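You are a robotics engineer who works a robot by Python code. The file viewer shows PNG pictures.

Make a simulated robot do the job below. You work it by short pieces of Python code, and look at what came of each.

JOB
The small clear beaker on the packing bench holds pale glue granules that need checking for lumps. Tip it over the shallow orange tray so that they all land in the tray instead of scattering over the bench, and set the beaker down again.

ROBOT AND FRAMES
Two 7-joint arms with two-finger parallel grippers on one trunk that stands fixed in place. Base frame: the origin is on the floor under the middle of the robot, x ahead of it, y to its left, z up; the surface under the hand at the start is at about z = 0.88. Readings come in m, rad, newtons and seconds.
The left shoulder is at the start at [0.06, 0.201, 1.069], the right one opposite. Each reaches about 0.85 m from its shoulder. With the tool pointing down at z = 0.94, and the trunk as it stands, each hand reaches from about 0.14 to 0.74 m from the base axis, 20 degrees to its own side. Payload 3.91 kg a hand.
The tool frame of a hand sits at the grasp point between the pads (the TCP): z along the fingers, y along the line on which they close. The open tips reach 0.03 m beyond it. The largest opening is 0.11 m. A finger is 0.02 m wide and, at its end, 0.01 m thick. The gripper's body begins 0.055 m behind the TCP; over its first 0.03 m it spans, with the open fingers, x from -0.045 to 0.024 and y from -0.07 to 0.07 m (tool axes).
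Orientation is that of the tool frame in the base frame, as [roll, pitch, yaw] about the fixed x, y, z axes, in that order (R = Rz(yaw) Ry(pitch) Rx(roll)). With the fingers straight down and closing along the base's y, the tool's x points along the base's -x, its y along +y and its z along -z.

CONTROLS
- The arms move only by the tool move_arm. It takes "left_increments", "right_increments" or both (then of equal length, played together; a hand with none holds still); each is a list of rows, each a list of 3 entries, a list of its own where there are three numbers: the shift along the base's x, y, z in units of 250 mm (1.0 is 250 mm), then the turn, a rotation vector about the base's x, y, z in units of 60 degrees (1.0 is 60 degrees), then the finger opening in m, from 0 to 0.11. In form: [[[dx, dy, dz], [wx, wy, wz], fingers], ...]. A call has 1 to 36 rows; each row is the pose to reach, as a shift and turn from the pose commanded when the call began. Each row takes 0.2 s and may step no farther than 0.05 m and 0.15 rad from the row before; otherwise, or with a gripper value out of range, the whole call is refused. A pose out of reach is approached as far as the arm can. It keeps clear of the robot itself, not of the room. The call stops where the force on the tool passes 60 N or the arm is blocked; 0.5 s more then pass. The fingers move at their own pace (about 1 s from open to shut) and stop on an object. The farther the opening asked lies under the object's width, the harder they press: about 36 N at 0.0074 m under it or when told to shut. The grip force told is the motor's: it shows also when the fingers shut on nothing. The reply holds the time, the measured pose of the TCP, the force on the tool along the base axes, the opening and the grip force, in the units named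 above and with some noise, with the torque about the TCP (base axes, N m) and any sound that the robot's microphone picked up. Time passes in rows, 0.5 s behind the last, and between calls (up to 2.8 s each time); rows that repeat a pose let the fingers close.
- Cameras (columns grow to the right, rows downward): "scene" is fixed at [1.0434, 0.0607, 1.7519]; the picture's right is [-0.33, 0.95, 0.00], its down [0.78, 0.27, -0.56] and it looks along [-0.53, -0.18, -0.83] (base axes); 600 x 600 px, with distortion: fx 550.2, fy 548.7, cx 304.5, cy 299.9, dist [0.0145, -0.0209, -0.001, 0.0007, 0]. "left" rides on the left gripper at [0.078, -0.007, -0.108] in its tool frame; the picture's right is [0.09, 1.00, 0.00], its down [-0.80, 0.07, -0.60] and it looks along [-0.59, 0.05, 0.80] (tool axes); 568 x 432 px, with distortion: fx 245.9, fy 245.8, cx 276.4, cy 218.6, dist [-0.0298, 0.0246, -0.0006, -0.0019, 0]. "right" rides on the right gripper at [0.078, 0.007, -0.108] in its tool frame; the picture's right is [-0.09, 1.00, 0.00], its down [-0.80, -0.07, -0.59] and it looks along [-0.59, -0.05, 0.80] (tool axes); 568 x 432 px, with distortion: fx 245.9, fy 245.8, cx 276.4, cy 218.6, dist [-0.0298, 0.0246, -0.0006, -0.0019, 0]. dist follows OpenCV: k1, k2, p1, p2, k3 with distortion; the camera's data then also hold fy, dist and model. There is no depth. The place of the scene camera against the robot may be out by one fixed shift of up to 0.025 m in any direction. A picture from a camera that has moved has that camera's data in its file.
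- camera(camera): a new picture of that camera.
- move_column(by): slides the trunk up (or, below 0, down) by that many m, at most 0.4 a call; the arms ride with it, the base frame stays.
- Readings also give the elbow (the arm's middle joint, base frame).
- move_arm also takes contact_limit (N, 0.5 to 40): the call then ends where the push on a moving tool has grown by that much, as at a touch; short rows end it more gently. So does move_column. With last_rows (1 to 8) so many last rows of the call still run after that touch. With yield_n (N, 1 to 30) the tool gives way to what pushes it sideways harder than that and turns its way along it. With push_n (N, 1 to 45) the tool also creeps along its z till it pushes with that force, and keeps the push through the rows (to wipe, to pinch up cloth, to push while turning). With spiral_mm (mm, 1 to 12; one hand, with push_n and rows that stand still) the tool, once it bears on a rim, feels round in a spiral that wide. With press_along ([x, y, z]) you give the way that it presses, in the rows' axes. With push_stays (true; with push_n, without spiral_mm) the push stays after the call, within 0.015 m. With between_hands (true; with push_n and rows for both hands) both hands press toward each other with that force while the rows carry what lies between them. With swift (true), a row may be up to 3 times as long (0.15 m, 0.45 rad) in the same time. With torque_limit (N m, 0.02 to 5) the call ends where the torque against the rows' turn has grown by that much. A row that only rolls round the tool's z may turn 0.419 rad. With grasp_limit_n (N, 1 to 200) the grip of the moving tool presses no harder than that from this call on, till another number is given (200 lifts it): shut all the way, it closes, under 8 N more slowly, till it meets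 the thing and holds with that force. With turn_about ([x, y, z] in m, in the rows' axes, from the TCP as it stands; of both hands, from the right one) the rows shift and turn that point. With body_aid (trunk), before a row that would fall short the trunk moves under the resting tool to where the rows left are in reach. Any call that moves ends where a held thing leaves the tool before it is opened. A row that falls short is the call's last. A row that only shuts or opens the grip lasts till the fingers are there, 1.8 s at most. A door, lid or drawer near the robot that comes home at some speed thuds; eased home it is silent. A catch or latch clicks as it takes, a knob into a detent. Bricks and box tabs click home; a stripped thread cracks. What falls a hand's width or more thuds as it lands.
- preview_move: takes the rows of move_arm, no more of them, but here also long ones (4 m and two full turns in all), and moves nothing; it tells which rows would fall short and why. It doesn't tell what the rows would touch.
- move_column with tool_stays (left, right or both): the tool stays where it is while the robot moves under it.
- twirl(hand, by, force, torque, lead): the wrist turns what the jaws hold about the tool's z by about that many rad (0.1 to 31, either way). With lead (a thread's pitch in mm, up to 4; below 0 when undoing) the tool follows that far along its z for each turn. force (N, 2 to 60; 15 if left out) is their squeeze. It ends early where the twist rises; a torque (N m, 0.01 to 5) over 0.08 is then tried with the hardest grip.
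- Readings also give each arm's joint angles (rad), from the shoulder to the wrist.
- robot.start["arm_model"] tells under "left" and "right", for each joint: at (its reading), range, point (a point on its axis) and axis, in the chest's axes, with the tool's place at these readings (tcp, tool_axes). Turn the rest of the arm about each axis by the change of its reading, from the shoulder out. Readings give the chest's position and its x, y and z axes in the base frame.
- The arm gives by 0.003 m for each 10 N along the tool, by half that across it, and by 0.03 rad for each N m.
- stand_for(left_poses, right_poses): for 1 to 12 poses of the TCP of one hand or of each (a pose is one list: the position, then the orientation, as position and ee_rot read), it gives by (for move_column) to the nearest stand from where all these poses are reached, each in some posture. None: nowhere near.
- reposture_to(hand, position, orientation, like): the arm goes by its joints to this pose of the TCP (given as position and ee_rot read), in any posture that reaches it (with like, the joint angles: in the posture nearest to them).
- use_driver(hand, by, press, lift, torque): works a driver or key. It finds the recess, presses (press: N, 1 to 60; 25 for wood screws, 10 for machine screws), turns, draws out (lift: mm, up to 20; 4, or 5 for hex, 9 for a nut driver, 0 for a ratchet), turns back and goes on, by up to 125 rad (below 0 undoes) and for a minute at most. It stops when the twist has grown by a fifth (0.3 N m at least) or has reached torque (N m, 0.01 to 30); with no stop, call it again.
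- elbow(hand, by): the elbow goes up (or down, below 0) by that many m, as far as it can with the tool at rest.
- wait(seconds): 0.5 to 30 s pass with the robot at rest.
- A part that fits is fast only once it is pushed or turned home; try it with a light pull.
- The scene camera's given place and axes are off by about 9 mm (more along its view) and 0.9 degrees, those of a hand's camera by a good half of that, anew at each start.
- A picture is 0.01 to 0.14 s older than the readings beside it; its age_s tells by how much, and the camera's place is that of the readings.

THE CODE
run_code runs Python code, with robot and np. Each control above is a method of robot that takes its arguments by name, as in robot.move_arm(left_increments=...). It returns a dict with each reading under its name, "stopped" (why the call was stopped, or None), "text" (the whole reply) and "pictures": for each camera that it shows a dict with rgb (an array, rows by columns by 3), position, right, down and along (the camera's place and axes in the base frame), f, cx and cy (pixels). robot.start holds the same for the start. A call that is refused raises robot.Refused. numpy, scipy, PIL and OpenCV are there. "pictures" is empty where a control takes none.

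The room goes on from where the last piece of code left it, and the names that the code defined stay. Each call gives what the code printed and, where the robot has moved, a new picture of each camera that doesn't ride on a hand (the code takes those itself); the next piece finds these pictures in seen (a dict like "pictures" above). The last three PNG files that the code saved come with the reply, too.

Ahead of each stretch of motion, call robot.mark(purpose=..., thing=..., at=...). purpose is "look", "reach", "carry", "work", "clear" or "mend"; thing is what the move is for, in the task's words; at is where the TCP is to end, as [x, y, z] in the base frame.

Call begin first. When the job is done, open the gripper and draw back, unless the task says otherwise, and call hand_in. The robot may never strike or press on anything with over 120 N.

Request:
begin()

```text
The code runs in /workdir/runs/start0.
time: 0.0
left_position: [0.3072, 0.0392, 1.3108]
left_ee_rot: [-3.141, -0.003, 3.14]
left_ft_force: [0.0, -0.4, 0.3]
left_wrist_torque: [0.0, 0.0, -0.03]
left_width: 0.1099
left_gripper_force: 0.0
left_joint angles: [-1.004, 0.244, -0.148, 1.211, -0.206, 1.95, 0.803]
left_elbow: [0.1017, 0.2503, 1.4]
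right_position: [0.3611, -0.2618, 1.2932]
right_ee_rot: [3.14, -0.002, -3.141]
right_ft_force: [0.1, 0.2, 0.2]
right_wrist_torque: [0.03, 0.03, 0.0]
right_width: 0.11
right_gripper_force: 0.0
right_joint angles: [-0.073, 0.044, 0.241, 1.244, -0.368, 1.943, 0.194]
right_elbow: [0.0742, -0.3171, 1.3861]
trunk travel left (down, up): [-0.513, 0.077]
chest position: [0.0025, 0.0001, 1.0681]
chest axes: [[1.0, 0.0, -0.0011], [0.0, 1.0, 0.0005], [0.0011, -0.0005, 1.0]]
at 0 s; pictures: scene
```

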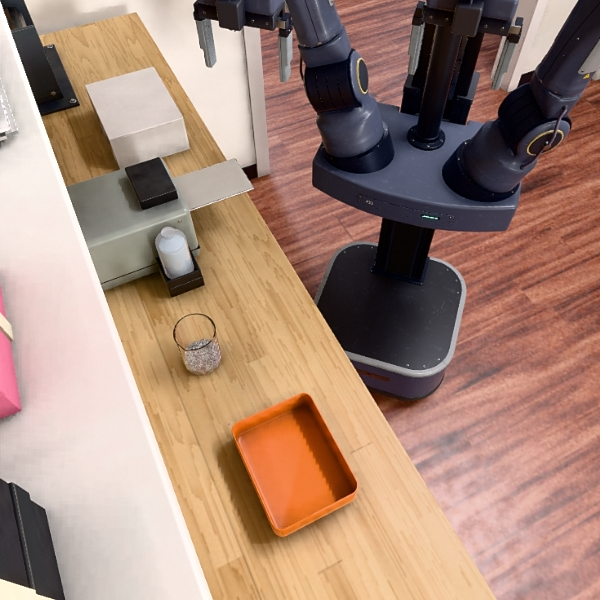

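```python
from PIL import Image
import cv2, json
print(robot.start.keys())
print(robot.start['arm_model'])
P={}
for c in ['scene','left','right']:
    r=robot.camera(camera=c)
    p=r['pictures'][c]; P[c]=p
    print(c,{k:v for k,v in p.items() if k!='rgb'})
    im=Image.fromarray(p['rgb']); im=im.resize((im.width*2,im.height*2),Image.LANCZOS); im.save(c+'.png')
```

```text
dict_keys(['stopped', 'text', 'time', 'left_position', 'left_ee_rot', 'left_ft_force', 'left_wrist_torque', 'left_width', 'left_gripper_force', 'left_joint angles', 'left_elbow', 'right_position', 'right_ee_rot', 'right_ft_force', 'right_wrist_torque', 'right_width', 'right_gripper_force', 'right_joint angles', 'right_elbow', 'trunk travel left (down, up)', 'chest position', 'chest axes', 'pictures', 'arm_model'])
{'left': {'at': [-1.00304, 0.24365, -0.14783, 1.21161, -0.2063, 1.94918, 0.80355], 'range': [[-2.25147, 2.25147], [-1.46608, 2.05949], [-2.56563, 2.56563], [0.03491, 2.6529], [-2.86234, 2.86234], [-2.00713, 2.00713], [-3.00197, 3.00197]], 'point': [[0.059, 0.1467, -0.151], [0.0588, 0.2019, 0.0002], [0.0719, 0.2163, 0.0997], [0.1023, 0.25, 0.3319], [0.1667, 0.1832, 0.3689], [0.3035, 0.0413, 0.4475], [0.3036, 0.0413, 0.3775]], 'axis': [[-0.001, 0.3434, 0.9392], [0.8433, 0.5051, -0.1837], [-0.1287, -0.1422, -0.9815], [0.7573, 0.6249, -0.1898], [-0.6447, 0.6687, -0.3705], [0.7198, 0.6942, 0.0004], [-0.0011, 0.0006, 1.0]], 'slides': [False, False, False, False, False, False, False], 'tcp': [0.3037, 0.0412, 0.2425], 'tool_axes': [[-1.0, 0.0, -0.0011], [0.0, 1.0, -0.0006], [0.0011, -0.0006, -1.0]]}, 'right': {'at': [-0.07295, 0.04433, 0.24051, 1.2439, -0.36844, 1.9429, 0.19408], 'range': [[-2.25147, 2.25147], [-1.46608, 2.05949], [-2.56563, 2.56563], [0.03491, 2.6529], [-2.86234, 2.86234], [-2.00713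, 2.00713], [-3.00197, 3.00197]], 'point': [[0.059, -0.1458, -0.1508], [0.0588, -0.2009, 0.0004], [0.0632, -0.2353, 0.0957], [0.0734, -0.3155, 0.318], [0.1647, -0.2976, 0.3544], [0.3586, -0.2595, 0.4317], [0.3586, -0.2595, 0.3617]], 'axis': [[0.001, 0.3424, -0.9396], [-0.0733, 0.937, 0.3415], [0.0432, -0.3391, 0.9398], [-0.3085, 0.8902, 0.3354], [0.9138, 0.1794, 0.3644], [-0.1926, 0.9813, -0.0001], [0.0009, 0.0001, -1.0]], 'slides': [False, False, False, False, False, False, False], 'tcp': [0.3587, -0.2595, 0.2267], 'tool_axes': [[-1.0, 0.0002, -0.0009], [0.0002, 1.0, 0.0001], [0.0009, 0.0001, -1.0]]}}
scene {'position': array([1.0434, 0.0607, 1.7519]), 'right': array([-0.3254,  0.9456,  0.    ]), 'down': array([ 0.7802,  0.2685, -0.565 ]), 'along': array([-0.5342, -0.1839, -0.8251]), 'f': 550.2, 'cx': 304.5, 'cy': 299.9, 'fy': 548.7, 'dist': array([ 0.0145, -0.0209, -0.001 ,  0.0007,  0.    ]), 'model': 'radial', 'age_s': 0.097}
left {'position': array([0.2286, 0.0341, 1.4189]), 'right': array([-8.87e-02,  9.96e-01, -4.00e-04]), 'down': array([0.802 , 0.0716, 0.593 ]), 'along': array([ 0.5906,  0.0522, -0.8052]), 'f': 245.9, 'cx': 276.4, 'cy': 218.6, 'fy': 245.8, 'dist': array([-0.0298,  0.0246, -0.0006, -0.0019,  0.    ]), 'model': 'radial', 'age_s': 0.088}
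right {'position': array([ 0.2844, -0.2548,  1.4033]), 'right': array([0.0897, 0.996 , 0.0011]), 'down': array([ 0.8005, -0.0727,  0.5949]), 'along': array([ 0.5926, -0.0524, -0.8038]), 'f': 245.9, 'cx': 276.4, 'cy': 218.6, 'fy': 245.8, 'dist': array([-0.0298,  0.0246, -0.0006, -0.0019,  0.    ]), 'model': 'radial', 'age_s': 0.101}
at 0 s; pictures: scene.png, left.png, right.png
```

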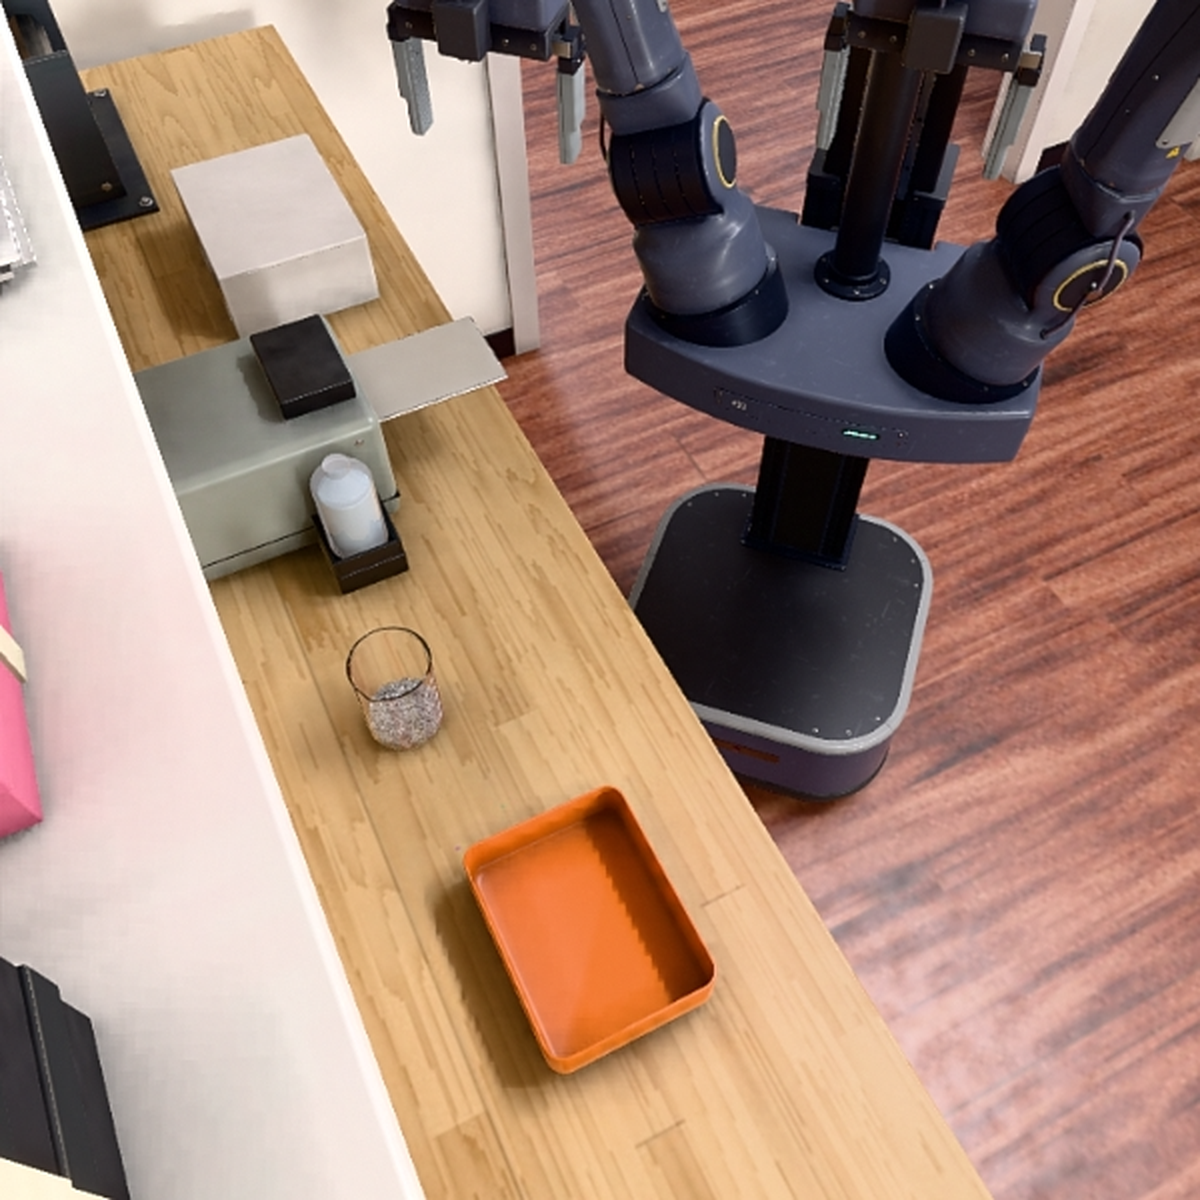

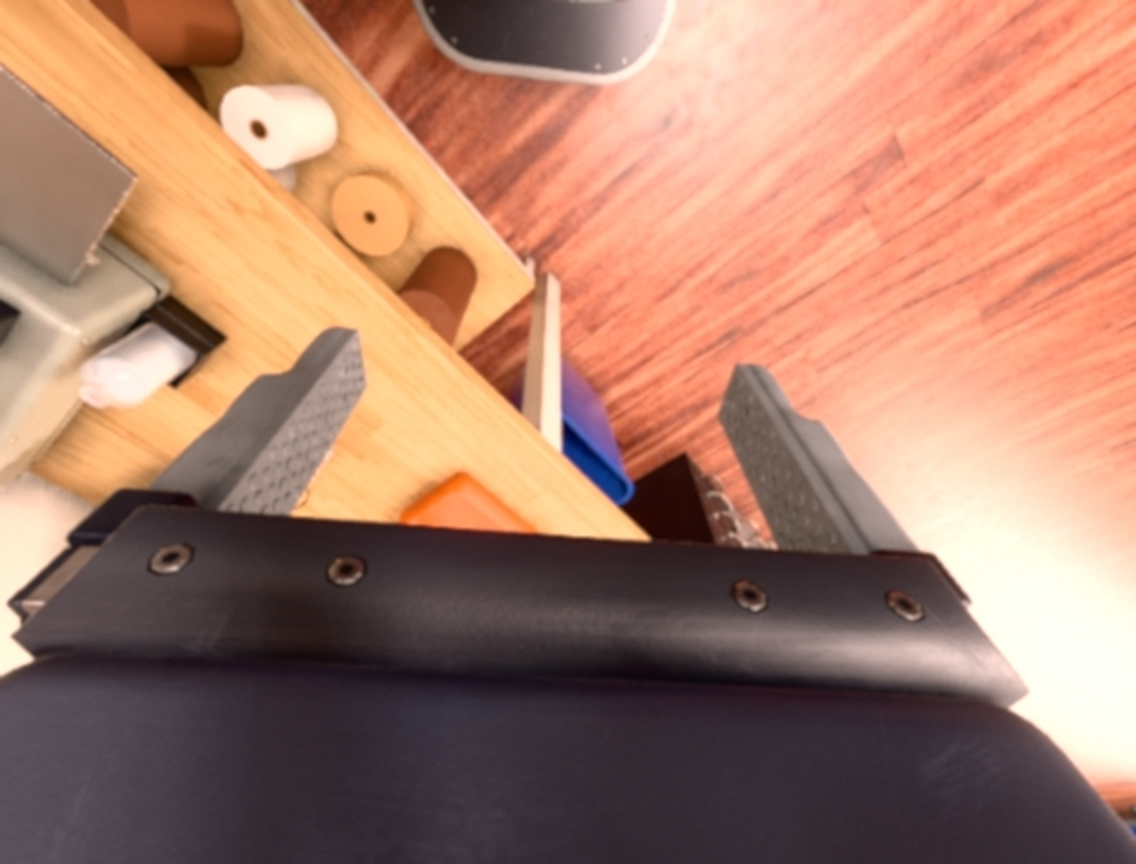

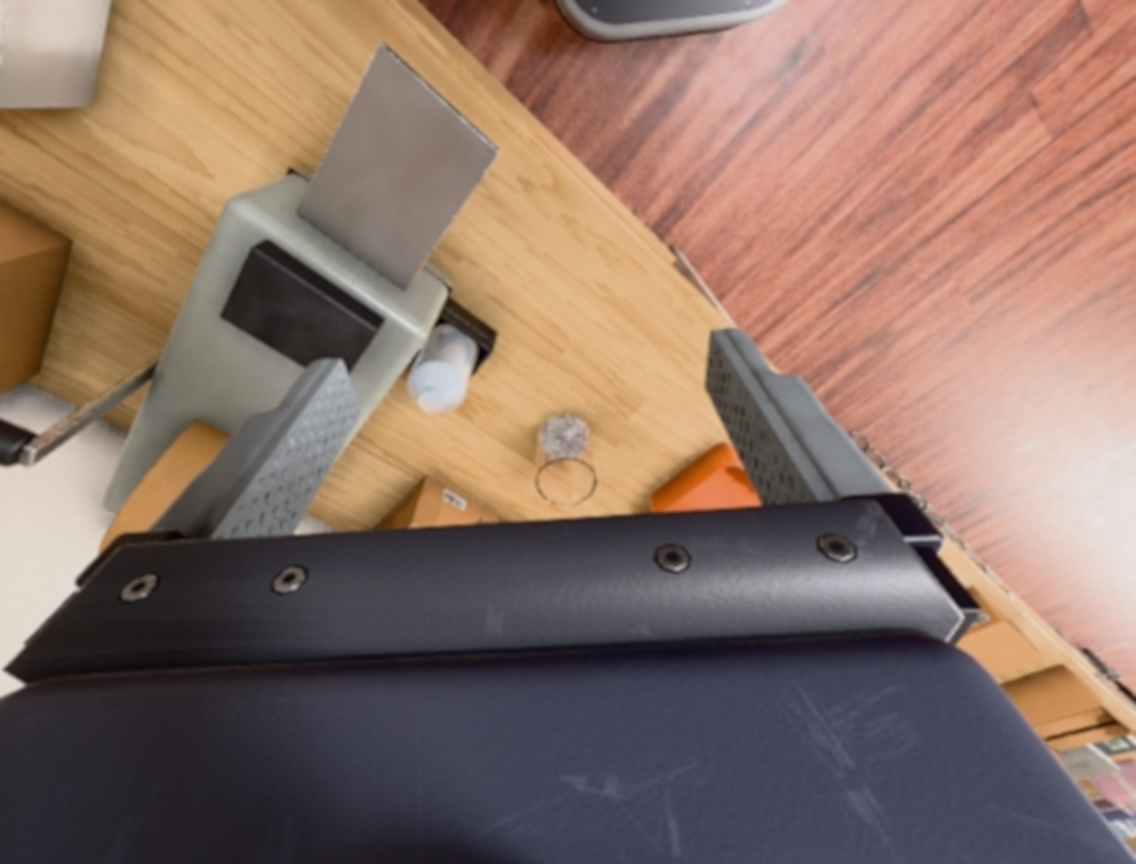

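```python
def K(p): return np.array([[p['f'],0,p['cx']],[0,p.get('fy',p['f']),p['cy']],[0,0,1]])
def ray(p,u,v):
    x=cv2.undistortPoints(np.array([[[u,v]]],float),K(p),np.array(p['dist']))[0,0]
    d=x[0]*p['right']+x[1]*p['down']+p['along']; return np.array(p['position']),d/np.linalg.norm(d)
def onz(p,u,v,z):
    o,d=ray(p,u,v); return o+d*(z-o[2])/d[2]
def proj(p,X):
    X=np.atleast_2d(X)-p['position']
    c=np.stack([X@p['right'],X@p['down'],X@p['along']],1)
    return cv2.projectPoints(c,np.zeros(3),np.zeros(3),K(p),np.array(p['dist']))[0][:,0]
def tri(obs):
    A=np.zeros((3,3));b=np.zeros(3);rs=[]
    for p,u,v in obs:
        o,d=ray(p,u,v);M=np.eye(3)-np.outer(d,d);A+=M;b+=M@o;rs.append((o,M))
    X=np.linalg.solve(A,b); return X,[np.linalg.norm(M@(X-o)) for o,M in rs]
from PIL import ImageDraw
def crop(p,box,s,name,pts=None,grid=10):
    im=Image.fromarray(p['rgb']).crop(box); im=im.resize((im.width*s,im.height*s),Image.BICUBIC)
    d=ImageDraw.Draw(im)
    for u in range((box[0]//grid+1)*grid,box[2],grid):
        x=(u+.5-box[0])*s; d.line([x,0,x,8],fill=(0,0,255)); d.text((x+2,8),str(u),fill=(0,0,255))
    for v in range((box[1]//grid+1)*grid,box[3],grid):
        y=(v+.5-box[1])*s; d.line([0,y,8,y],fill=(0,0,255)); d.text((10,y-5),str(v),fill=(0,0,255))
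    if pts is not None:
        for u,v in pts:
            x=(u+.5-box[0])*s;y=(v+.5-box[1])*s; d.ellipse([x-1.5,y-1.5,x+1.5,y+1.5],fill=(0,255,0))
    im.save(name)
crop(P['scene'],(155,300,245,390),11,'a.png')
crop(P['right'],(245,190,325,270),12,'b.png')
crop(P['scene'],(220,380,375,550),6,'c.png')
for n,(u,v) in dict(beak=(202,357),t1=(305,395),t2=(232,428),t3=(281,537),t4=(358,490),e1=(136,13),e2=(495,598),e3=(315,303)).items(): print(n,onz(P['scene'],u,v,.88))
print(tri([(P['scene'],194.5,331.5),(P['right'],283,240.5)]))
print(tri([(P['scene'],253.5,188.5),(P['right'],248.5,75.5),(P['left'],68.5,88.5)]))
print(tri([(P['scene'],235,158.5),(P['right'],192,22)]))
```

```text
beak [ 0.65636906 -0.26690236  0.88      ]
t1 [ 0.66626632 -0.06825675  0.88      ]
t2 [ 0.7617279  -0.16326645  0.88      ]
t3 [ 0.89386684 -0.02772282  0.88      ]
t4 [0.79086887 0.0614184  0.88      ]
e1 [-0.33830368 -0.94570643  0.88      ]
e2 [0.8714868  0.28285009 0.88      ]
e3 [ 0.47917913 -0.11228984  0.88      ]
(array([ 0.6605784 , -0.26802095,  0.9765686 ]), [np.float64(0.005343546240708739), np.float64(0.00534354624070873)])
(array([ 0.32420722, -0.29608459,  0.97706146]), [np.float64(0.002924625855242227), np.float64(0.0046649236123024445), np.float64(0.002846333751992991)])
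(array([ 0.25685979, -0.36351285,  0.98125393]), [np.float64(0.0020015882809370673), np.float64(0.002001588280937072)])
at 0 s; pictures: a.png, b.png, c.png
```

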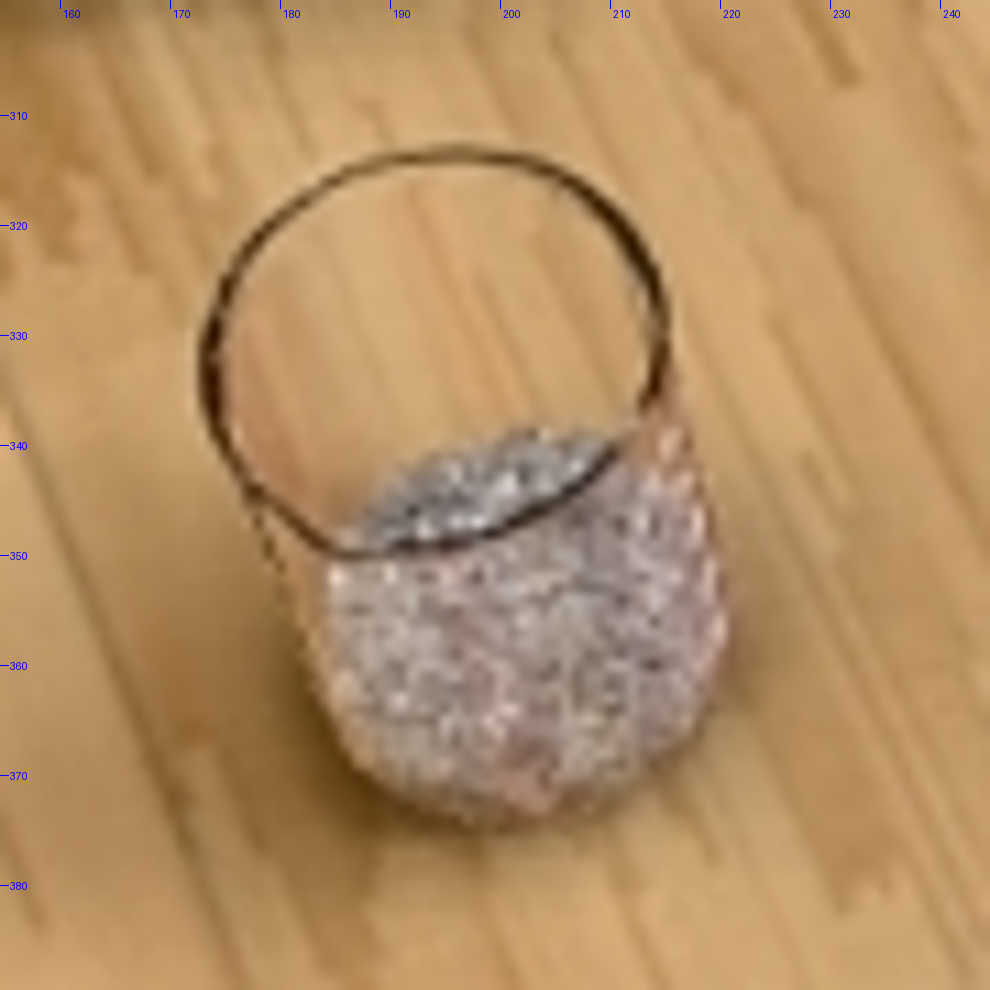

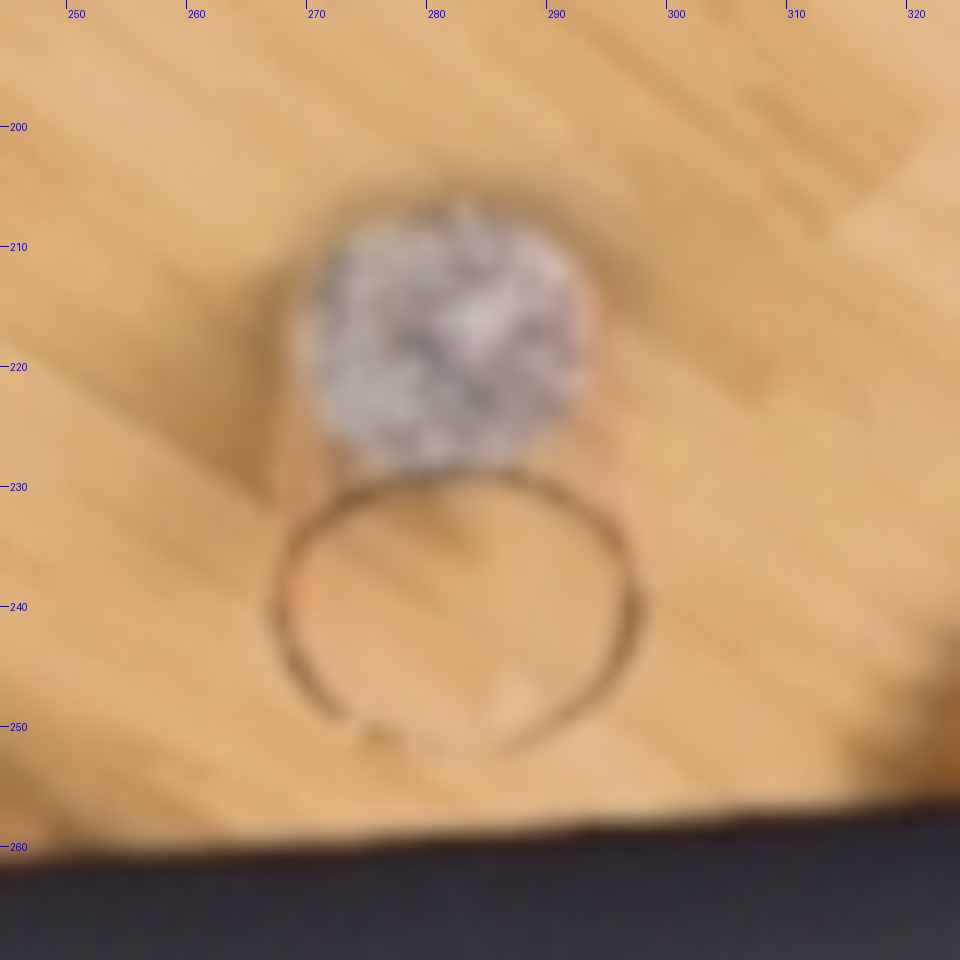

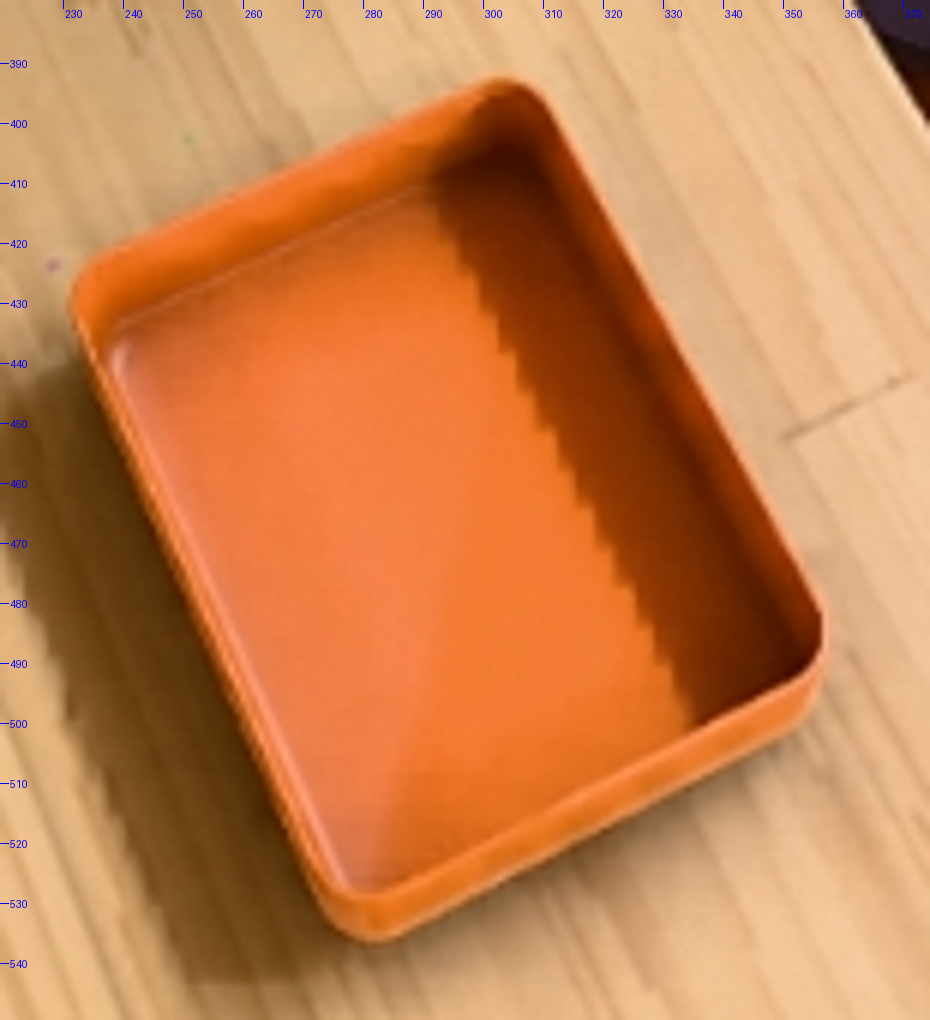

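```python
from scipy.optimize import least_squares
from scipy.spatial.transform import Rotation as Rot
np.set_printoptions(precision=4,suppress=True)
def uncrop(pts,box,s): return np.array([[x/s+box[0]-.5,y/s+box[1]-.5] for x,y in pts])
rimS=uncrop([(455,154),(370,167),(290,208),(230,285),(209,370),(222,440),(540,167),(610,215),(650,280),(661,340),(648,400),(600,465),(520,518)],(155,300),11)
botS=uncrop([(350,760),(410,803),(490,822),(570,812),(650,772),(705,710),(727,640)],(155,300),11)
rimR=uncrop([(470,473),(380,487),(310,535),(283,610),(300,670),(335,713),(400,742),(540,738),(600,695),(634,610),(612,530),(550,487)],(245,190),12)
botR=uncrop([(450,200),(380,210),(325,250),(297,310),(530,218),(580,262),(598,315)],(245,190),12)
def circ(p,pts,z):
    X=np.array([onz(p,u,v,z) for u,v in pts])[:,:2]
    r=least_squares(lambda q:np.linalg.norm(X-q[:2],axis=1)-q[2],[*X.mean(0),.035]); return r.x,np.abs(r.fun).max()
for z in [.87,.88,.89]: print('bot',z,circ(P['scene'],botS,z),circ(P['right'],botR,z))
for z in [.95,.96,.97,.98]: print('rim',z,circ(P['scene'],rimS,z),circ(P['right'],rimR,z))
sp=uncrop([(335,553)],(155,300),11)[0]
c,_=circ(P['scene'],rimS,.965); s=onz(P['scene'],*sp,.965); print('spout',s[:2]-c[:2],np.degrees(np.arctan2(*(s[:2]-c[:2])[::-1])))
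A=np.array([.7071,.7071,0]);N=np.array([.7071,-.7071,0])
tr=uncrop([(110,252),(470,84),(550,112),(818,595),(800,680),(400,892),(320,872),(74,318)],(220,380),6)
for z in [.91,.92,.93]:
    X=np.array([onz(P['scene'],u,v,z) for u,v in tr]); print(z,'a',X@A,'n',X@N)
tb=uncrop([(400,937),(795,722),(130,328),(420,188)],(220,380),6)
X=np.array([onz(P['scene'],u,v,.882) for u,v in tb]); print('bottom a',X@A,'n',X@N)
for z in [.88,1.2,1.3,1.4,1.5]:
    X=np.array([onz(P['scene'],u,v,z) for u,v in [(213,599),(104,290),(5,20)]]); print('shelf',z,X@A,X@N)
print('bottle',tri([(P['scene'],168,232),(P['right'],213,190),(P['left'],47,196)]))
for c,pts in [('right',[(210,0),(330,122),(440,237)]),('left',[(50,7),(228,175),(320,267)]),('scene',[(136,13),(315,303),(495,598)])]:
    X=np.array([onz(P[c],u,v,.88) for u,v in pts]); print('edge',c,X@A,X@N)
for c,pts in [('right',[(361,222),(326,251)]),('left',[(232,237),(201,260),(266,266)])]:
    X=np.array([onz(P[c],u,v,.92) for u,v in pts]); print('tray',c,X@A,X@N)
crop(P['scene'],(180,0,540,110),3,'a.png',pts=proj(P['scene'],[np.array(robot.start[h+'_position'])+[0,s*.06,-.03] for h in ['left','right'] for s in [-1,1]]),grid=20)
```

```text
bot 0.87 (array([ 0.6528, -0.2704,  0.034 ]), np.float64(0.00015846960412436994)) (array([ 0.672 , -0.2747,  0.0337]), np.float64(0.0004508498179714715))
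bot 0.88 (array([ 0.6572, -0.2666,  0.0336]), np.float64(0.00015667269319647598)) (array([ 0.6648, -0.2744,  0.0331]), np.float64(0.0004423958555588095))
bot 0.89 (array([ 0.6616, -0.2629,  0.0332]), np.float64(0.00015487578222857235)) (array([ 0.6575, -0.274 ,  0.0325]), np.float64(0.0004339418930843289))
rim 0.95 (array([ 0.6457, -0.2751,  0.035 ]), np.float64(0.0006465550987756405)) (array([ 0.6877, -0.2745,  0.0374]), np.float64(0.0018846642291544813))
rim 0.96 (array([ 0.6507, -0.2709,  0.0345]), np.float64(0.0006384923091617353)) (array([ 0.6788, -0.2741,  0.0365]), np.float64(0.0018430876987817549))
rim 0.97 (array([ 0.6557, -0.2667,  0.0341]), np.float64(0.0006304295196577839)) (array([ 0.6699, -0.2736,  0.0357]), np.float64(0.001801511168320398))
rim 0.98 (array([ 0.6606, -0.2625,  0.0337]), np.float64(0.0006223667300144647)) (array([ 0.661 , -0.2732,  0.0349]), np.float64(0.0017599346380956088))
spout [0.0378 0.0018] 2.78609189708163
0.91 a [0.4294 0.4275 0.4447 0.5926 0.609  0.6107 0.5981 0.4423] n [0.643  0.5349 0.5188 0.5167 0.5309 0.6415 0.6569 0.6585]
0.92 a [0.4336 0.4317 0.4487 0.5948 0.6111 0.6127 0.6002 0.4464] n [0.6436 0.5368 0.5209 0.5188 0.5329 0.6421 0.6573 0.6589]
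0.93 a [0.4377 0.4359 0.4527 0.5971 0.6131 0.6147 0.6024 0.4504] n [0.6442 0.5387 0.5229 0.5209 0.5348 0.6427 0.6578 0.6594]
bottom a [0.6145 0.612  0.4405 0.4382] n [0.6441 0.5317 0.6446 0.5559]
shelf 0.88 [ 0.6447  0.0525 -1.0407] [0.771  0.773  0.7872]
shelf 1.2 [ 0.6946  0.3197 -0.3722] [0.7431 0.7443 0.7533]
shelf 1.3 [ 0.7102  0.4033 -0.1633] [0.7343 0.7354 0.7427]
shelf 1.4 [0.7258 0.4868 0.0456] [0.7256 0.7264 0.7321]
shelf 1.5 [0.7414 0.5703 0.2545] [0.7169 0.7175 0.7215]
bottle (array([ 0.5046, -0.3852,  1.0116]), [np.float64(0.003096523888977556), np.float64(0.007783722757378083), np.float64(0.007485086737355451)])
edge right [-0.0907  0.1959  0.6688] [0.4116 0.4173 0.4305]
edge left [-0.0812  0.3151  0.7267] [0.4    0.398  0.4087]
edge scene [-0.9079  0.2594  0.8162] [0.4295 0.4182 0.4162]
tray right [0.4189 0.4245] [0.529  0.6533]
tray left [0.4382 0.4418 0.5806] [0.5034 0.6354 0.508 ]
at 0 s; pictures: a.png
```

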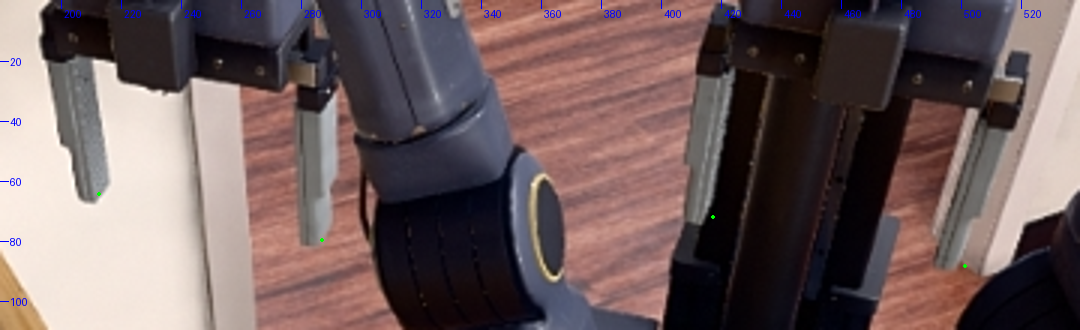

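```python
from scipy.spatial.transform import Slerp
rad=np.radians
def Rtool(psi,th):
    psi,th=rad(psi),rad(th)
    z=np.array([np.cos(th)*np.cos(psi),np.cos(th)*np.sin(psi),-np.sin(th)]);y=np.array([-np.sin(psi),np.cos(psi),0])
    return Rot.from_matrix(np.stack([np.cross(y,z),y,z],1))
cmd=[np.array(robot.start['left_position']),Rot.from_euler('xyz',robot.start['left_ee_rot'])]
def rows(path): return [[list(map(float,(p-cmd[0])/.25)),list(map(float,(R*cmd[1].inv()).as_rotvec()/rad(60))),float(w)] for p,R,w in path]
B0=np.array([.657,-.265,.88]); H=.094; RB=.034; SP=3
Rg=Rtool(-55,35); pg=B0+[0,0,.052]-.01*Rg.apply([0,0,1])
def setgrasp():
    global Rb0,lip0,Rrel,prel
    Rb0=Rot.from_euler('z',rad(SP)); lip0=B0+Rb0.apply([.038,0,H])
    Rrel=Rb0.inv()*Rg; prel=Rb0.inv().apply(pg-lip0)
setgrasp()
def Rbk(az,tau): return Rot.from_euler('z',rad(az))*Rot.from_euler('y',rad(tau))
def pose(lip,az,tau):
    Rb=Rbk(az,tau); return np.array(lip)+Rb.apply(prel),Rb*Rrel
def boxp(x,y,z,n=7): return np.array(np.meshgrid(np.linspace(*x,n),np.linspace(*y,n),np.linspace(*z,n))).reshape(3,-1).T
def cylp(r,z0,z1,n=8): return np.array([[r*np.cos(t),r*np.sin(t),z] for t in np.linspace(0,6.283,32) for z in np.linspace(z0,z1,n)])
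parts=dict(fing=np.vstack([boxp((-.012,.012),(.034,.052),(-.055,.03)),boxp((-.012,.012),(-.052,-.034),(-.055,.03))]),body=boxp((-.03,.024),(-.072,.072),(-.085,-.055)),back=cylp(.06,-.26,-.085,16),cam=boxp((.06,.11),(-.03,.02),(-.14,-.1)))
TC=np.array([.786,-.045,.88])
def clear(X):
    q=X-TC; a=np.abs(q@A)-.09; n=np.abs(q@N)-.07
    d=np.where((a<0)&(n<0),-np.maximum(a,n),np.hypot(np.maximum(a,0),np.maximum(n,0)))
    return min(np.hypot(d,np.maximum(q[:,2]-.04,0)).min(),q[:,2].min())
def report(lip,az,tau):
    p,R=pose(lip,az,tau); z=R.apply([0,0,1])
    bk=np.array(lip)+Rbk(az,tau).apply(cylp(RB,0,H,20)-[.038,0,H])
    print(round(tau),round(az),p,'toolaz %.0f el %.0f'%(np.degrees(np.arctan2(z[1],z[0])),np.degrees(np.arcsin(z[2]))),'wr %.3f'%np.linalg.norm(p-.205*z-[.061,.201,1.069]),{k:round(float(clear(p+R.apply(v))),3) for k,v in parts.items()},'bk %.3f'%clear(bk))
report(lip0,SP,0)
for az in [60,75,90]:
    L=TC-.025*np.array([np.cos(rad(az)),np.sin(rad(az)),0])
    seq=[(pg-.09*Rg.apply([0,0,1]),Rg,.11),(pg,Rg,.11),(pg+[0,0,.06],Rg,.11)]
    for tau,z in [(30,.14),(60,.105),(90,.06),(105,.05),(120,.05),(135,.05)]:
        report(L+[0,0,z],az,tau); seq.append((*pose(L+[0,0,z],az,tau),.11))
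    r=robot.preview_move(left_increments=rows(seq)); print(r['text'])
```

```text
0 3 [ 0.6523 -0.2583  0.9377] toolaz -55 el -35 wr 0.591 {'fing': 0.031, 'body': 0.07, 'back': 0.057, 'cam': 0.025} bk -0.000
30 60 [ 0.7401 -0.1106  1.0098] toolaz -23 el -46 wr 0.610 {'fing': 0.055, 'body': 0.086, 'back': 0.111, 'cam': 0.128} bk 0.025
60 60 [ 0.7412 -0.1087  1.0035] toolaz -52 el -42 wr 0.619 {'fing': 0.027, 'body': 0.064, 'back': 0.097, 'cam': 0.131} bk 0.026
90 60 [ 0.7494 -0.0946  0.9823] toolaz -70 el -26 wr 0.636 {'fing': 0.008, 'body': 0.017, 'back': 0.047, 'cam': 0.111} bk 0.024
105 60 [ 0.7554 -0.084   0.9803] toolaz -74 el -16 wr 0.647 {'fing': 0.013, 'body': 0.003, 'back': 0.027, 'cam': 0.107} bk 0.031
120 60 [ 0.7624 -0.072   0.9848] toolaz -76 el -5 wr 0.659 {'fing': 0.024, 'body': 0.002, 'back': 0.013, 'cam': 0.107} bk 0.046
135 60 [ 0.7696 -0.0595  0.9856] toolaz -76 el 6 wr 0.669 {'fing': 0.021, 'body': 0.0, 'back': 0.001, 'cam': 0.103} bk 0.046
left hand would fall short: row 8, 9 (row 8: joint 4 at its end (1 is at the shoulder); short by 0.008 m and 0.14 rad; no clear posture reaches the last pose from here; it does with the tool turned by [0.052, 0.07, 0.524] rad about the base axes; with body_aid the robot looks for a place from which the rows are in reach)
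30 75 [ 0.7586 -0.1203  1.0098] toolaz -8 el -46 wr 0.638 {'fing': 0.056, 'body': 0.085, 'back': 0.114, 'cam': 0.131} bk 0.026
60 75 [ 0.7592 -0.1181  1.0035] toolaz -37 el -42 wr 0.623 {'fing': 0.029, 'body': 0.064, 'back': 0.095, 'cam': 0.135} bk 0.022
90 75 [ 0.7634 -0.1024  0.9823] toolaz -55 el -26 wr 0.615 {'fing': 0.01, 'body': 0.02, 'back': 0.046, 'cam': 0.108} bk 0.024
105 75 [ 0.7666 -0.0906  0.9803] toolaz -59 el -16 wr 0.617 {'fing': 0.015, 'body': 0.005, 'back': 0.026, 'cam': 0.103} bk 0.033
120 75 [ 0.7702 -0.0772  0.9848] toolaz -61 el -5 wr 0.621 {'fing': 0.028, 'body': 0.001, 'back': 0.013, 'cam': 0.103} bk 0.045
135 75 [ 0.7739 -0.0632  0.9856] toolaz -61 el 6 wr 0.628 {'fing': 0.025, 'body': 0.001, 'back': 0.001, 'cam': 0.099} bk 0.046
every row is in reach
30 90 [ 0.7791 -0.1248  1.0098] toolaz 7 el -46 wr 0.676 {'fing': 0.058, 'body': 0.086, 'back': 0.117, 'cam': 0.131} bk 0.023
60 90 [ 0.7791 -0.1226  1.0035] toolaz -22 el -42 wr 0.638 {'fing': 0.034, 'body': 0.065, 'back': 0.095, 'cam': 0.139} bk 0.022
90 90 [ 0.7791 -0.1063  0.9823] toolaz -40 el -26 wr 0.606 {'fing': 0.016, 'body': 0.025, 'back': 0.046, 'cam': 0.111} bk 0.024
105 90 [ 0.7791 -0.0941  0.9803] toolaz -44 el -16 wr 0.598 {'fing': 0.02, 'body': 0.008, 'back': 0.026, 'cam': 0.102} bk 0.031
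120 90 [ 0.7791 -0.0802  0.9848] toolaz -46 el -5 wr 0.595 {'fing': 0.029, 'body': 0.002, 'back': 0.013, 'cam': 0.1} bk 0.041
135 90 [ 0.7791 -0.0657  0.9856] toolaz -46 el 6 wr 0.597 {'fing': 0.035, 'body': 0.001, 'back': 0.001, 'cam': 0.094} bk 0.046
left hand would fall short: row 4, 5 (row 4: joint 4 at its end (1 is at the shoulder); short by 0.026 m and 0.244 rad; another posture of the arm reaches the last pose; with body_aid the robot looks for a place from which the rows are in reach)
at 0 s; pictures: scene
```

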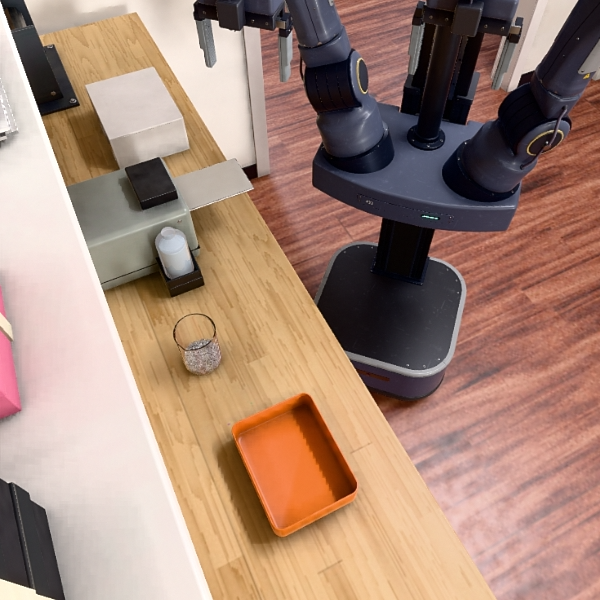

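```python
for psi,th,hg in [(-45,30,.055),(-35,30,.055),(-28,30,.055)]:
    Rg=Rtool(psi,th); pg=B0+[0,0,hg]-.012*Rg.apply([0,0,1]); setgrasp()
    print('==',psi,th,hg); report(lip0,SP,0)
    for az in [80,90]:
        L=TC-.025*np.array([np.cos(rad(az)),np.sin(rad(az)),0])
        for tau,z in [(60,.105),(75,.085),(90,.062),(105,.055),(120,.055),(135,.06)]:
            report(L+[0,0,z],az,tau)
```

```text
== -45 30 0.055
0 3 [ 0.6497 -0.2577  0.941 ] toolaz -45 el -30 wr 0.571 {'fing': 0.036, 'body': 0.068, 'back': 0.052, 'cam': 0.016} bk -0.000
60 80 [ 0.7652 -0.1186  1.0074] toolaz -23 el -49 wr 0.645 {'fing': 0.033, 'body': 0.081, 'back': 0.112, 'cam': 0.154} bk 0.021
75 80 [ 0.7665 -0.1111  0.9999] toolaz -37 el -44 wr 0.632 {'fing': 0.025, 'body': 0.064, 'back': 0.095, 'cam': 0.147} bk 0.025
90 80 [ 0.7683 -0.1008  0.987 ] toolaz -48 el -35 wr 0.622 {'fing': 0.016, 'body': 0.036, 'back': 0.068, 'cam': 0.132} bk 0.026
105 80 [ 0.7705 -0.0882  0.987 ] toolaz -55 el -25 wr 0.618 {'fing': 0.023, 'body': 0.023, 'back': 0.051, 'cam': 0.128} bk 0.039
120 80 [ 0.773  -0.0743  0.9904] toolaz -58 el -15 wr 0.618 {'fing': 0.033, 'body': 0.017, 'back': 0.036, 'cam': 0.127} bk 0.047
135 80 [ 0.7755 -0.06    0.9951] toolaz -60 el -3 wr 0.621 {'fing': 0.042, 'body': 0.015, 'back': 0.023, 'cam': 0.126} bk 0.051
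60 90 [ 0.7783 -0.1211  1.0074] toolaz -13 el -49 wr 0.661 {'fing': 0.036, 'body': 0.082, 'back': 0.114, 'cam': 0.155} bk 0.022
75 90 [ 0.7783 -0.1135  0.9999] toolaz -27 el -44 wr 0.639 {'fing': 0.027, 'body': 0.066, 'back': 0.095, 'cam': 0.148} bk 0.026
90 90 [ 0.7783 -0.103   0.987 ] toolaz -38 el -35 wr 0.620 {'fing': 0.019, 'body': 0.039, 'back': 0.067, 'cam': 0.133} bk 0.026
105 90 [ 0.7783 -0.0902  0.987 ] toolaz -45 el -25 wr 0.607 {'fing': 0.026, 'body': 0.027, 'back': 0.05, 'cam': 0.129} bk 0.035
120 90 [ 0.7783 -0.0761  0.9904] toolaz -48 el -15 wr 0.600 {'fing': 0.037, 'body': 0.019, 'back': 0.035, 'cam': 0.126} bk 0.045
135 90 [ 0.7783 -0.0615  0.9951] toolaz -50 el -3 wr 0.598 {'fing': 0.044, 'body': 0.016, 'back': 0.023, 'cam': 0.124} bk 0.051
== -35 30 0.055
0 3 [ 0.6485 -0.259   0.941 ] toolaz -35 el -30 wr 0.570 {'fing': 0.036, 'body': 0.068, 'back': 0.052, 'cam': 0.016} bk -0.000
60 80 [ 0.7664 -0.1194  1.0085] toolaz -20 el -57 wr 0.674 {'fing': 0.036, 'body': 0.096, 'back': 0.128, 'cam': 0.168} bk 0.021
75 80 [ 0.7677 -0.1117  1.0011] toolaz -40 el -52 wr 0.659 {'fing': 0.029, 'body': 0.077, 'back': 0.111, 'cam': 0.162} bk 0.025
90 80 [ 0.7696 -0.101   0.9882] toolaz -53 el -43 wr 0.648 {'fing': 0.019, 'body': 0.05, 'back': 0.083, 'cam': 0.148} bk 0.026
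105 80 [ 0.7719 -0.0881  0.9882] toolaz -61 el -32 wr 0.642 {'fing': 0.024, 'body': 0.036, 'back': 0.063, 'cam': 0.146} bk 0.039
120 80 [ 0.7744 -0.0739  0.9915] toolaz -65 el -20 wr 0.641 {'fing': 0.033, 'body': 0.029, 'back': 0.045, 'cam': 0.142} bk 0.047
135 80 [ 0.777  -0.0593  0.996 ] toolaz -67 el -7 wr 0.644 {'fing': 0.046, 'body': 0.025, 'back': 0.029, 'cam': 0.137} bk 0.051
60 90 [ 0.7796 -0.1217  1.0085] toolaz -10 el -57 wr 0.690 {'fing': 0.037, 'body': 0.097, 'back': 0.129, 'cam': 0.168} bk 0.022
75 90 [ 0.7796 -0.1138  1.0011] toolaz -30 el -52 wr 0.666 {'fing': 0.029, 'body': 0.079, 'back': 0.112, 'cam': 0.163} bk 0.026
90 90 [ 0.7796 -0.103   0.9882] toolaz -43 el -43 wr 0.644 {'fing': 0.021, 'body': 0.052, 'back': 0.083, 'cam': 0.149} bk 0.026
105 90 [ 0.7796 -0.0899  0.9882] toolaz -51 el -32 wr 0.629 {'fing': 0.027, 'body': 0.038, 'back': 0.063, 'cam': 0.146} bk 0.035
120 90 [ 0.7796 -0.0755  0.9915] toolaz -55 el -20 wr 0.621 {'fing': 0.035, 'body': 0.029, 'back': 0.046, 'cam': 0.141} bk 0.045
135 90 [ 0.7796 -0.0607  0.996 ] toolaz -57 el -7 wr 0.618 {'fing': 0.048, 'body': 0.025, 'back': 0.03, 'cam': 0.136} bk 0.051
== -28 30 0.055
0 3 [ 0.6478 -0.2601  0.941 ] toolaz -28 el -30 wr 0.573 {'fing': 0.036, 'body': 0.068, 'back': 0.052, 'cam': 0.016} bk -0.000
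60 80 [ 0.7674 -0.1199  1.0091] toolaz -18 el -63 wr 0.695 {'fing': 0.039, 'body': 0.106, 'back': 0.139, 'cam': 0.176} bk 0.021
75 80 [ 0.7687 -0.112   1.0018] toolaz -43 el -58 wr 0.680 {'fing': 0.032, 'body': 0.087, 'back': 0.122, 'cam': 0.171} bk 0.025
90 80 [ 0.7707 -0.1012  0.9889] toolaz -58 el -48 wr 0.668 {'fing': 0.022, 'body': 0.06, 'back': 0.092, 'cam': 0.159} bk 0.026
105 80 [ 0.773  -0.0881  0.9889] toolaz -67 el -36 wr 0.662 {'fing': 0.026, 'body': 0.046, 'back': 0.071, 'cam': 0.157} bk 0.039
120 80 [ 0.7755 -0.0737  0.9921] toolaz -71 el -23 wr 0.660 {'fing': 0.034, 'body': 0.038, 'back': 0.051, 'cam': 0.151} bk 0.047
135 80 [ 0.7781 -0.059   0.9965] toolaz -73 el -10 wr 0.663 {'fing': 0.048, 'body': 0.033, 'back': 0.033, 'cam': 0.143} bk 0.051
60 90 [ 0.7806 -0.122   1.0091] toolaz -8 el -63 wr 0.711 {'fing': 0.039, 'body': 0.107, 'back': 0.139, 'cam': 0.175} bk 0.022
75 90 [ 0.7806 -0.114   1.0018] toolaz -33 el -58 wr 0.686 {'fing': 0.033, 'body': 0.089, 'back': 0.122, 'cam': 0.171} bk 0.026
90 90 [ 0.7806 -0.103   0.9889] toolaz -48 el -48 wr 0.664 {'fing': 0.023, 'body': 0.061, 'back': 0.092, 'cam': 0.159} bk 0.026
105 90 [ 0.7806 -0.0897  0.9889] toolaz -57 el -36 wr 0.648 {'fing': 0.028, 'body': 0.047, 'back': 0.07, 'cam': 0.157} bk 0.035
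120 90 [ 0.7806 -0.0751  0.9921] toolaz -61 el -23 wr 0.638 {'fing': 0.036, 'body': 0.038, 'back': 0.051, 'cam': 0.151} bk 0.045
135 90 [ 0.7806 -0.0602  0.9965] toolaz -63 el -10 wr 0.635 {'fing': 0.049, 'body': 0.032, 'back': 0.034, 'cam': 0.143} bk 0.051
at 0 s; pictures: none, as the robot has not moved
```

```python
Rg=Rtool(-45,32); pg=B0+[0,0,.058]-.010*Rg.apply([0,0,1]); setgrasp()
def ease(n): 
    t=np.arange(1,n+1)/n; return 3*t*t-2*t**3
def bez(pts,t):
    pts=[np.array(p,float) for p in pts]
    while len(pts)>1: pts=[(1-t)*a+t*b for a,b in zip(pts,pts[1:])]
    return pts[0]
def slerp(R0,R1,t): return Rot.from_rotvec(t*(R1*R0.inv()).as_rotvec())*R0
def steps(path):
    q=[(cmd[0],cmd[1],0)]+path
    return max(np.linalg.norm(b[0]-a[0]) for a,b in zip(q,q[1:])),max((b[1]*a[1].inv()).magnitude() for a,b in zip(q,q[1:]))
def go(path,**k):
    r=robot.move_arm(left_increments=rows(path),**k)
    if r['stopped'] is None: cmd[0],cmd[1]=np.array(path[-1][0]),path[-1][1]
    else: cmd[0],cmd[1]=np.array(r['left_position']),Rot.from_euler('xyz',r['left_ee_rot'])
    print('\n'.join(l for l in r['text'].split('\n') if not l.startswith('right_')))
    print('err',np.array(r['left_position'])-path[-1][0],(Rot.from_euler('xyz',r['left_ee_rot'])*path[-1][1].inv()).as_rotvec())
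    return r
zt=Rg.apply([0,0,1]); pre=pg-.085*zt
path=[(bez([cmd[0],pre-.16*zt,pre],t),slerp(cmd[1],Rg,t),.11) for t in ease(20)]
print(steps(path))
pv=robot.preview_move(left_increments=rows(path+[(pg,Rg,.11)])); print(pv['text'])
if 'every row' in pv['text']:
    robot.mark(purpose='reach',thing='small clear beaker',at=pg.tolist())
    r=go(path)
    for c in ['left','right']:
        P[c+'1']=robot.camera(camera=c)['pictures'][c]
    ring=lambda c,r,z:np.array([[c[0]+r*np.cos(t),c[1]+r*np.sin(t),z] for t in np.linspace(0,6.283,48)])
    crop(P['left1'],(0,0,568,432),2,'a.png',pts=proj(P['left1'],np.vstack([ring(B0,RB,.88),ring(B0,RB,.88+H)])),grid=40)
    crop(P['right1'],(0,0,568,432),2,'b.png',grid=40)
```

```text
(np.float64(0.03995930314436008), 0.09427030215521794)
every row is in reach
time: 5.0
left_position: [0.5983, -0.2062, 0.9883]
left_ee_rot: [-3.141, 1.017, 2.358]
left_ft_force: [-0.7, -0.3, 0.1]
left_wrist_torque: [-0.04, -0.01, 0.01]
left_width: 0.1099
left_gripper_force: 0.1
left_joint angles: [-0.677, 1.059, -0.14, 1.379, -0.562, -0.106, 0.328]
left_elbow: [0.2875, 0.089, 1.2867]
left joints allow a turn about the tool's z of: [5.061, -5.76]
trunk travel left (down, up): [-0.513, 0.077]
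chest position: [0.0014, -0.0011, 1.068]
chest axes: [[1.0, 0.0, -0.0017], [0.0, 1.0, 0.001], [0.0017, -0.001, 1.0]]
err [-0.0017  0.0018 -0.    ] [-0.0035 -0.0031  0.0013]
at 5 s; pictures: scene, a.png, b.png
```

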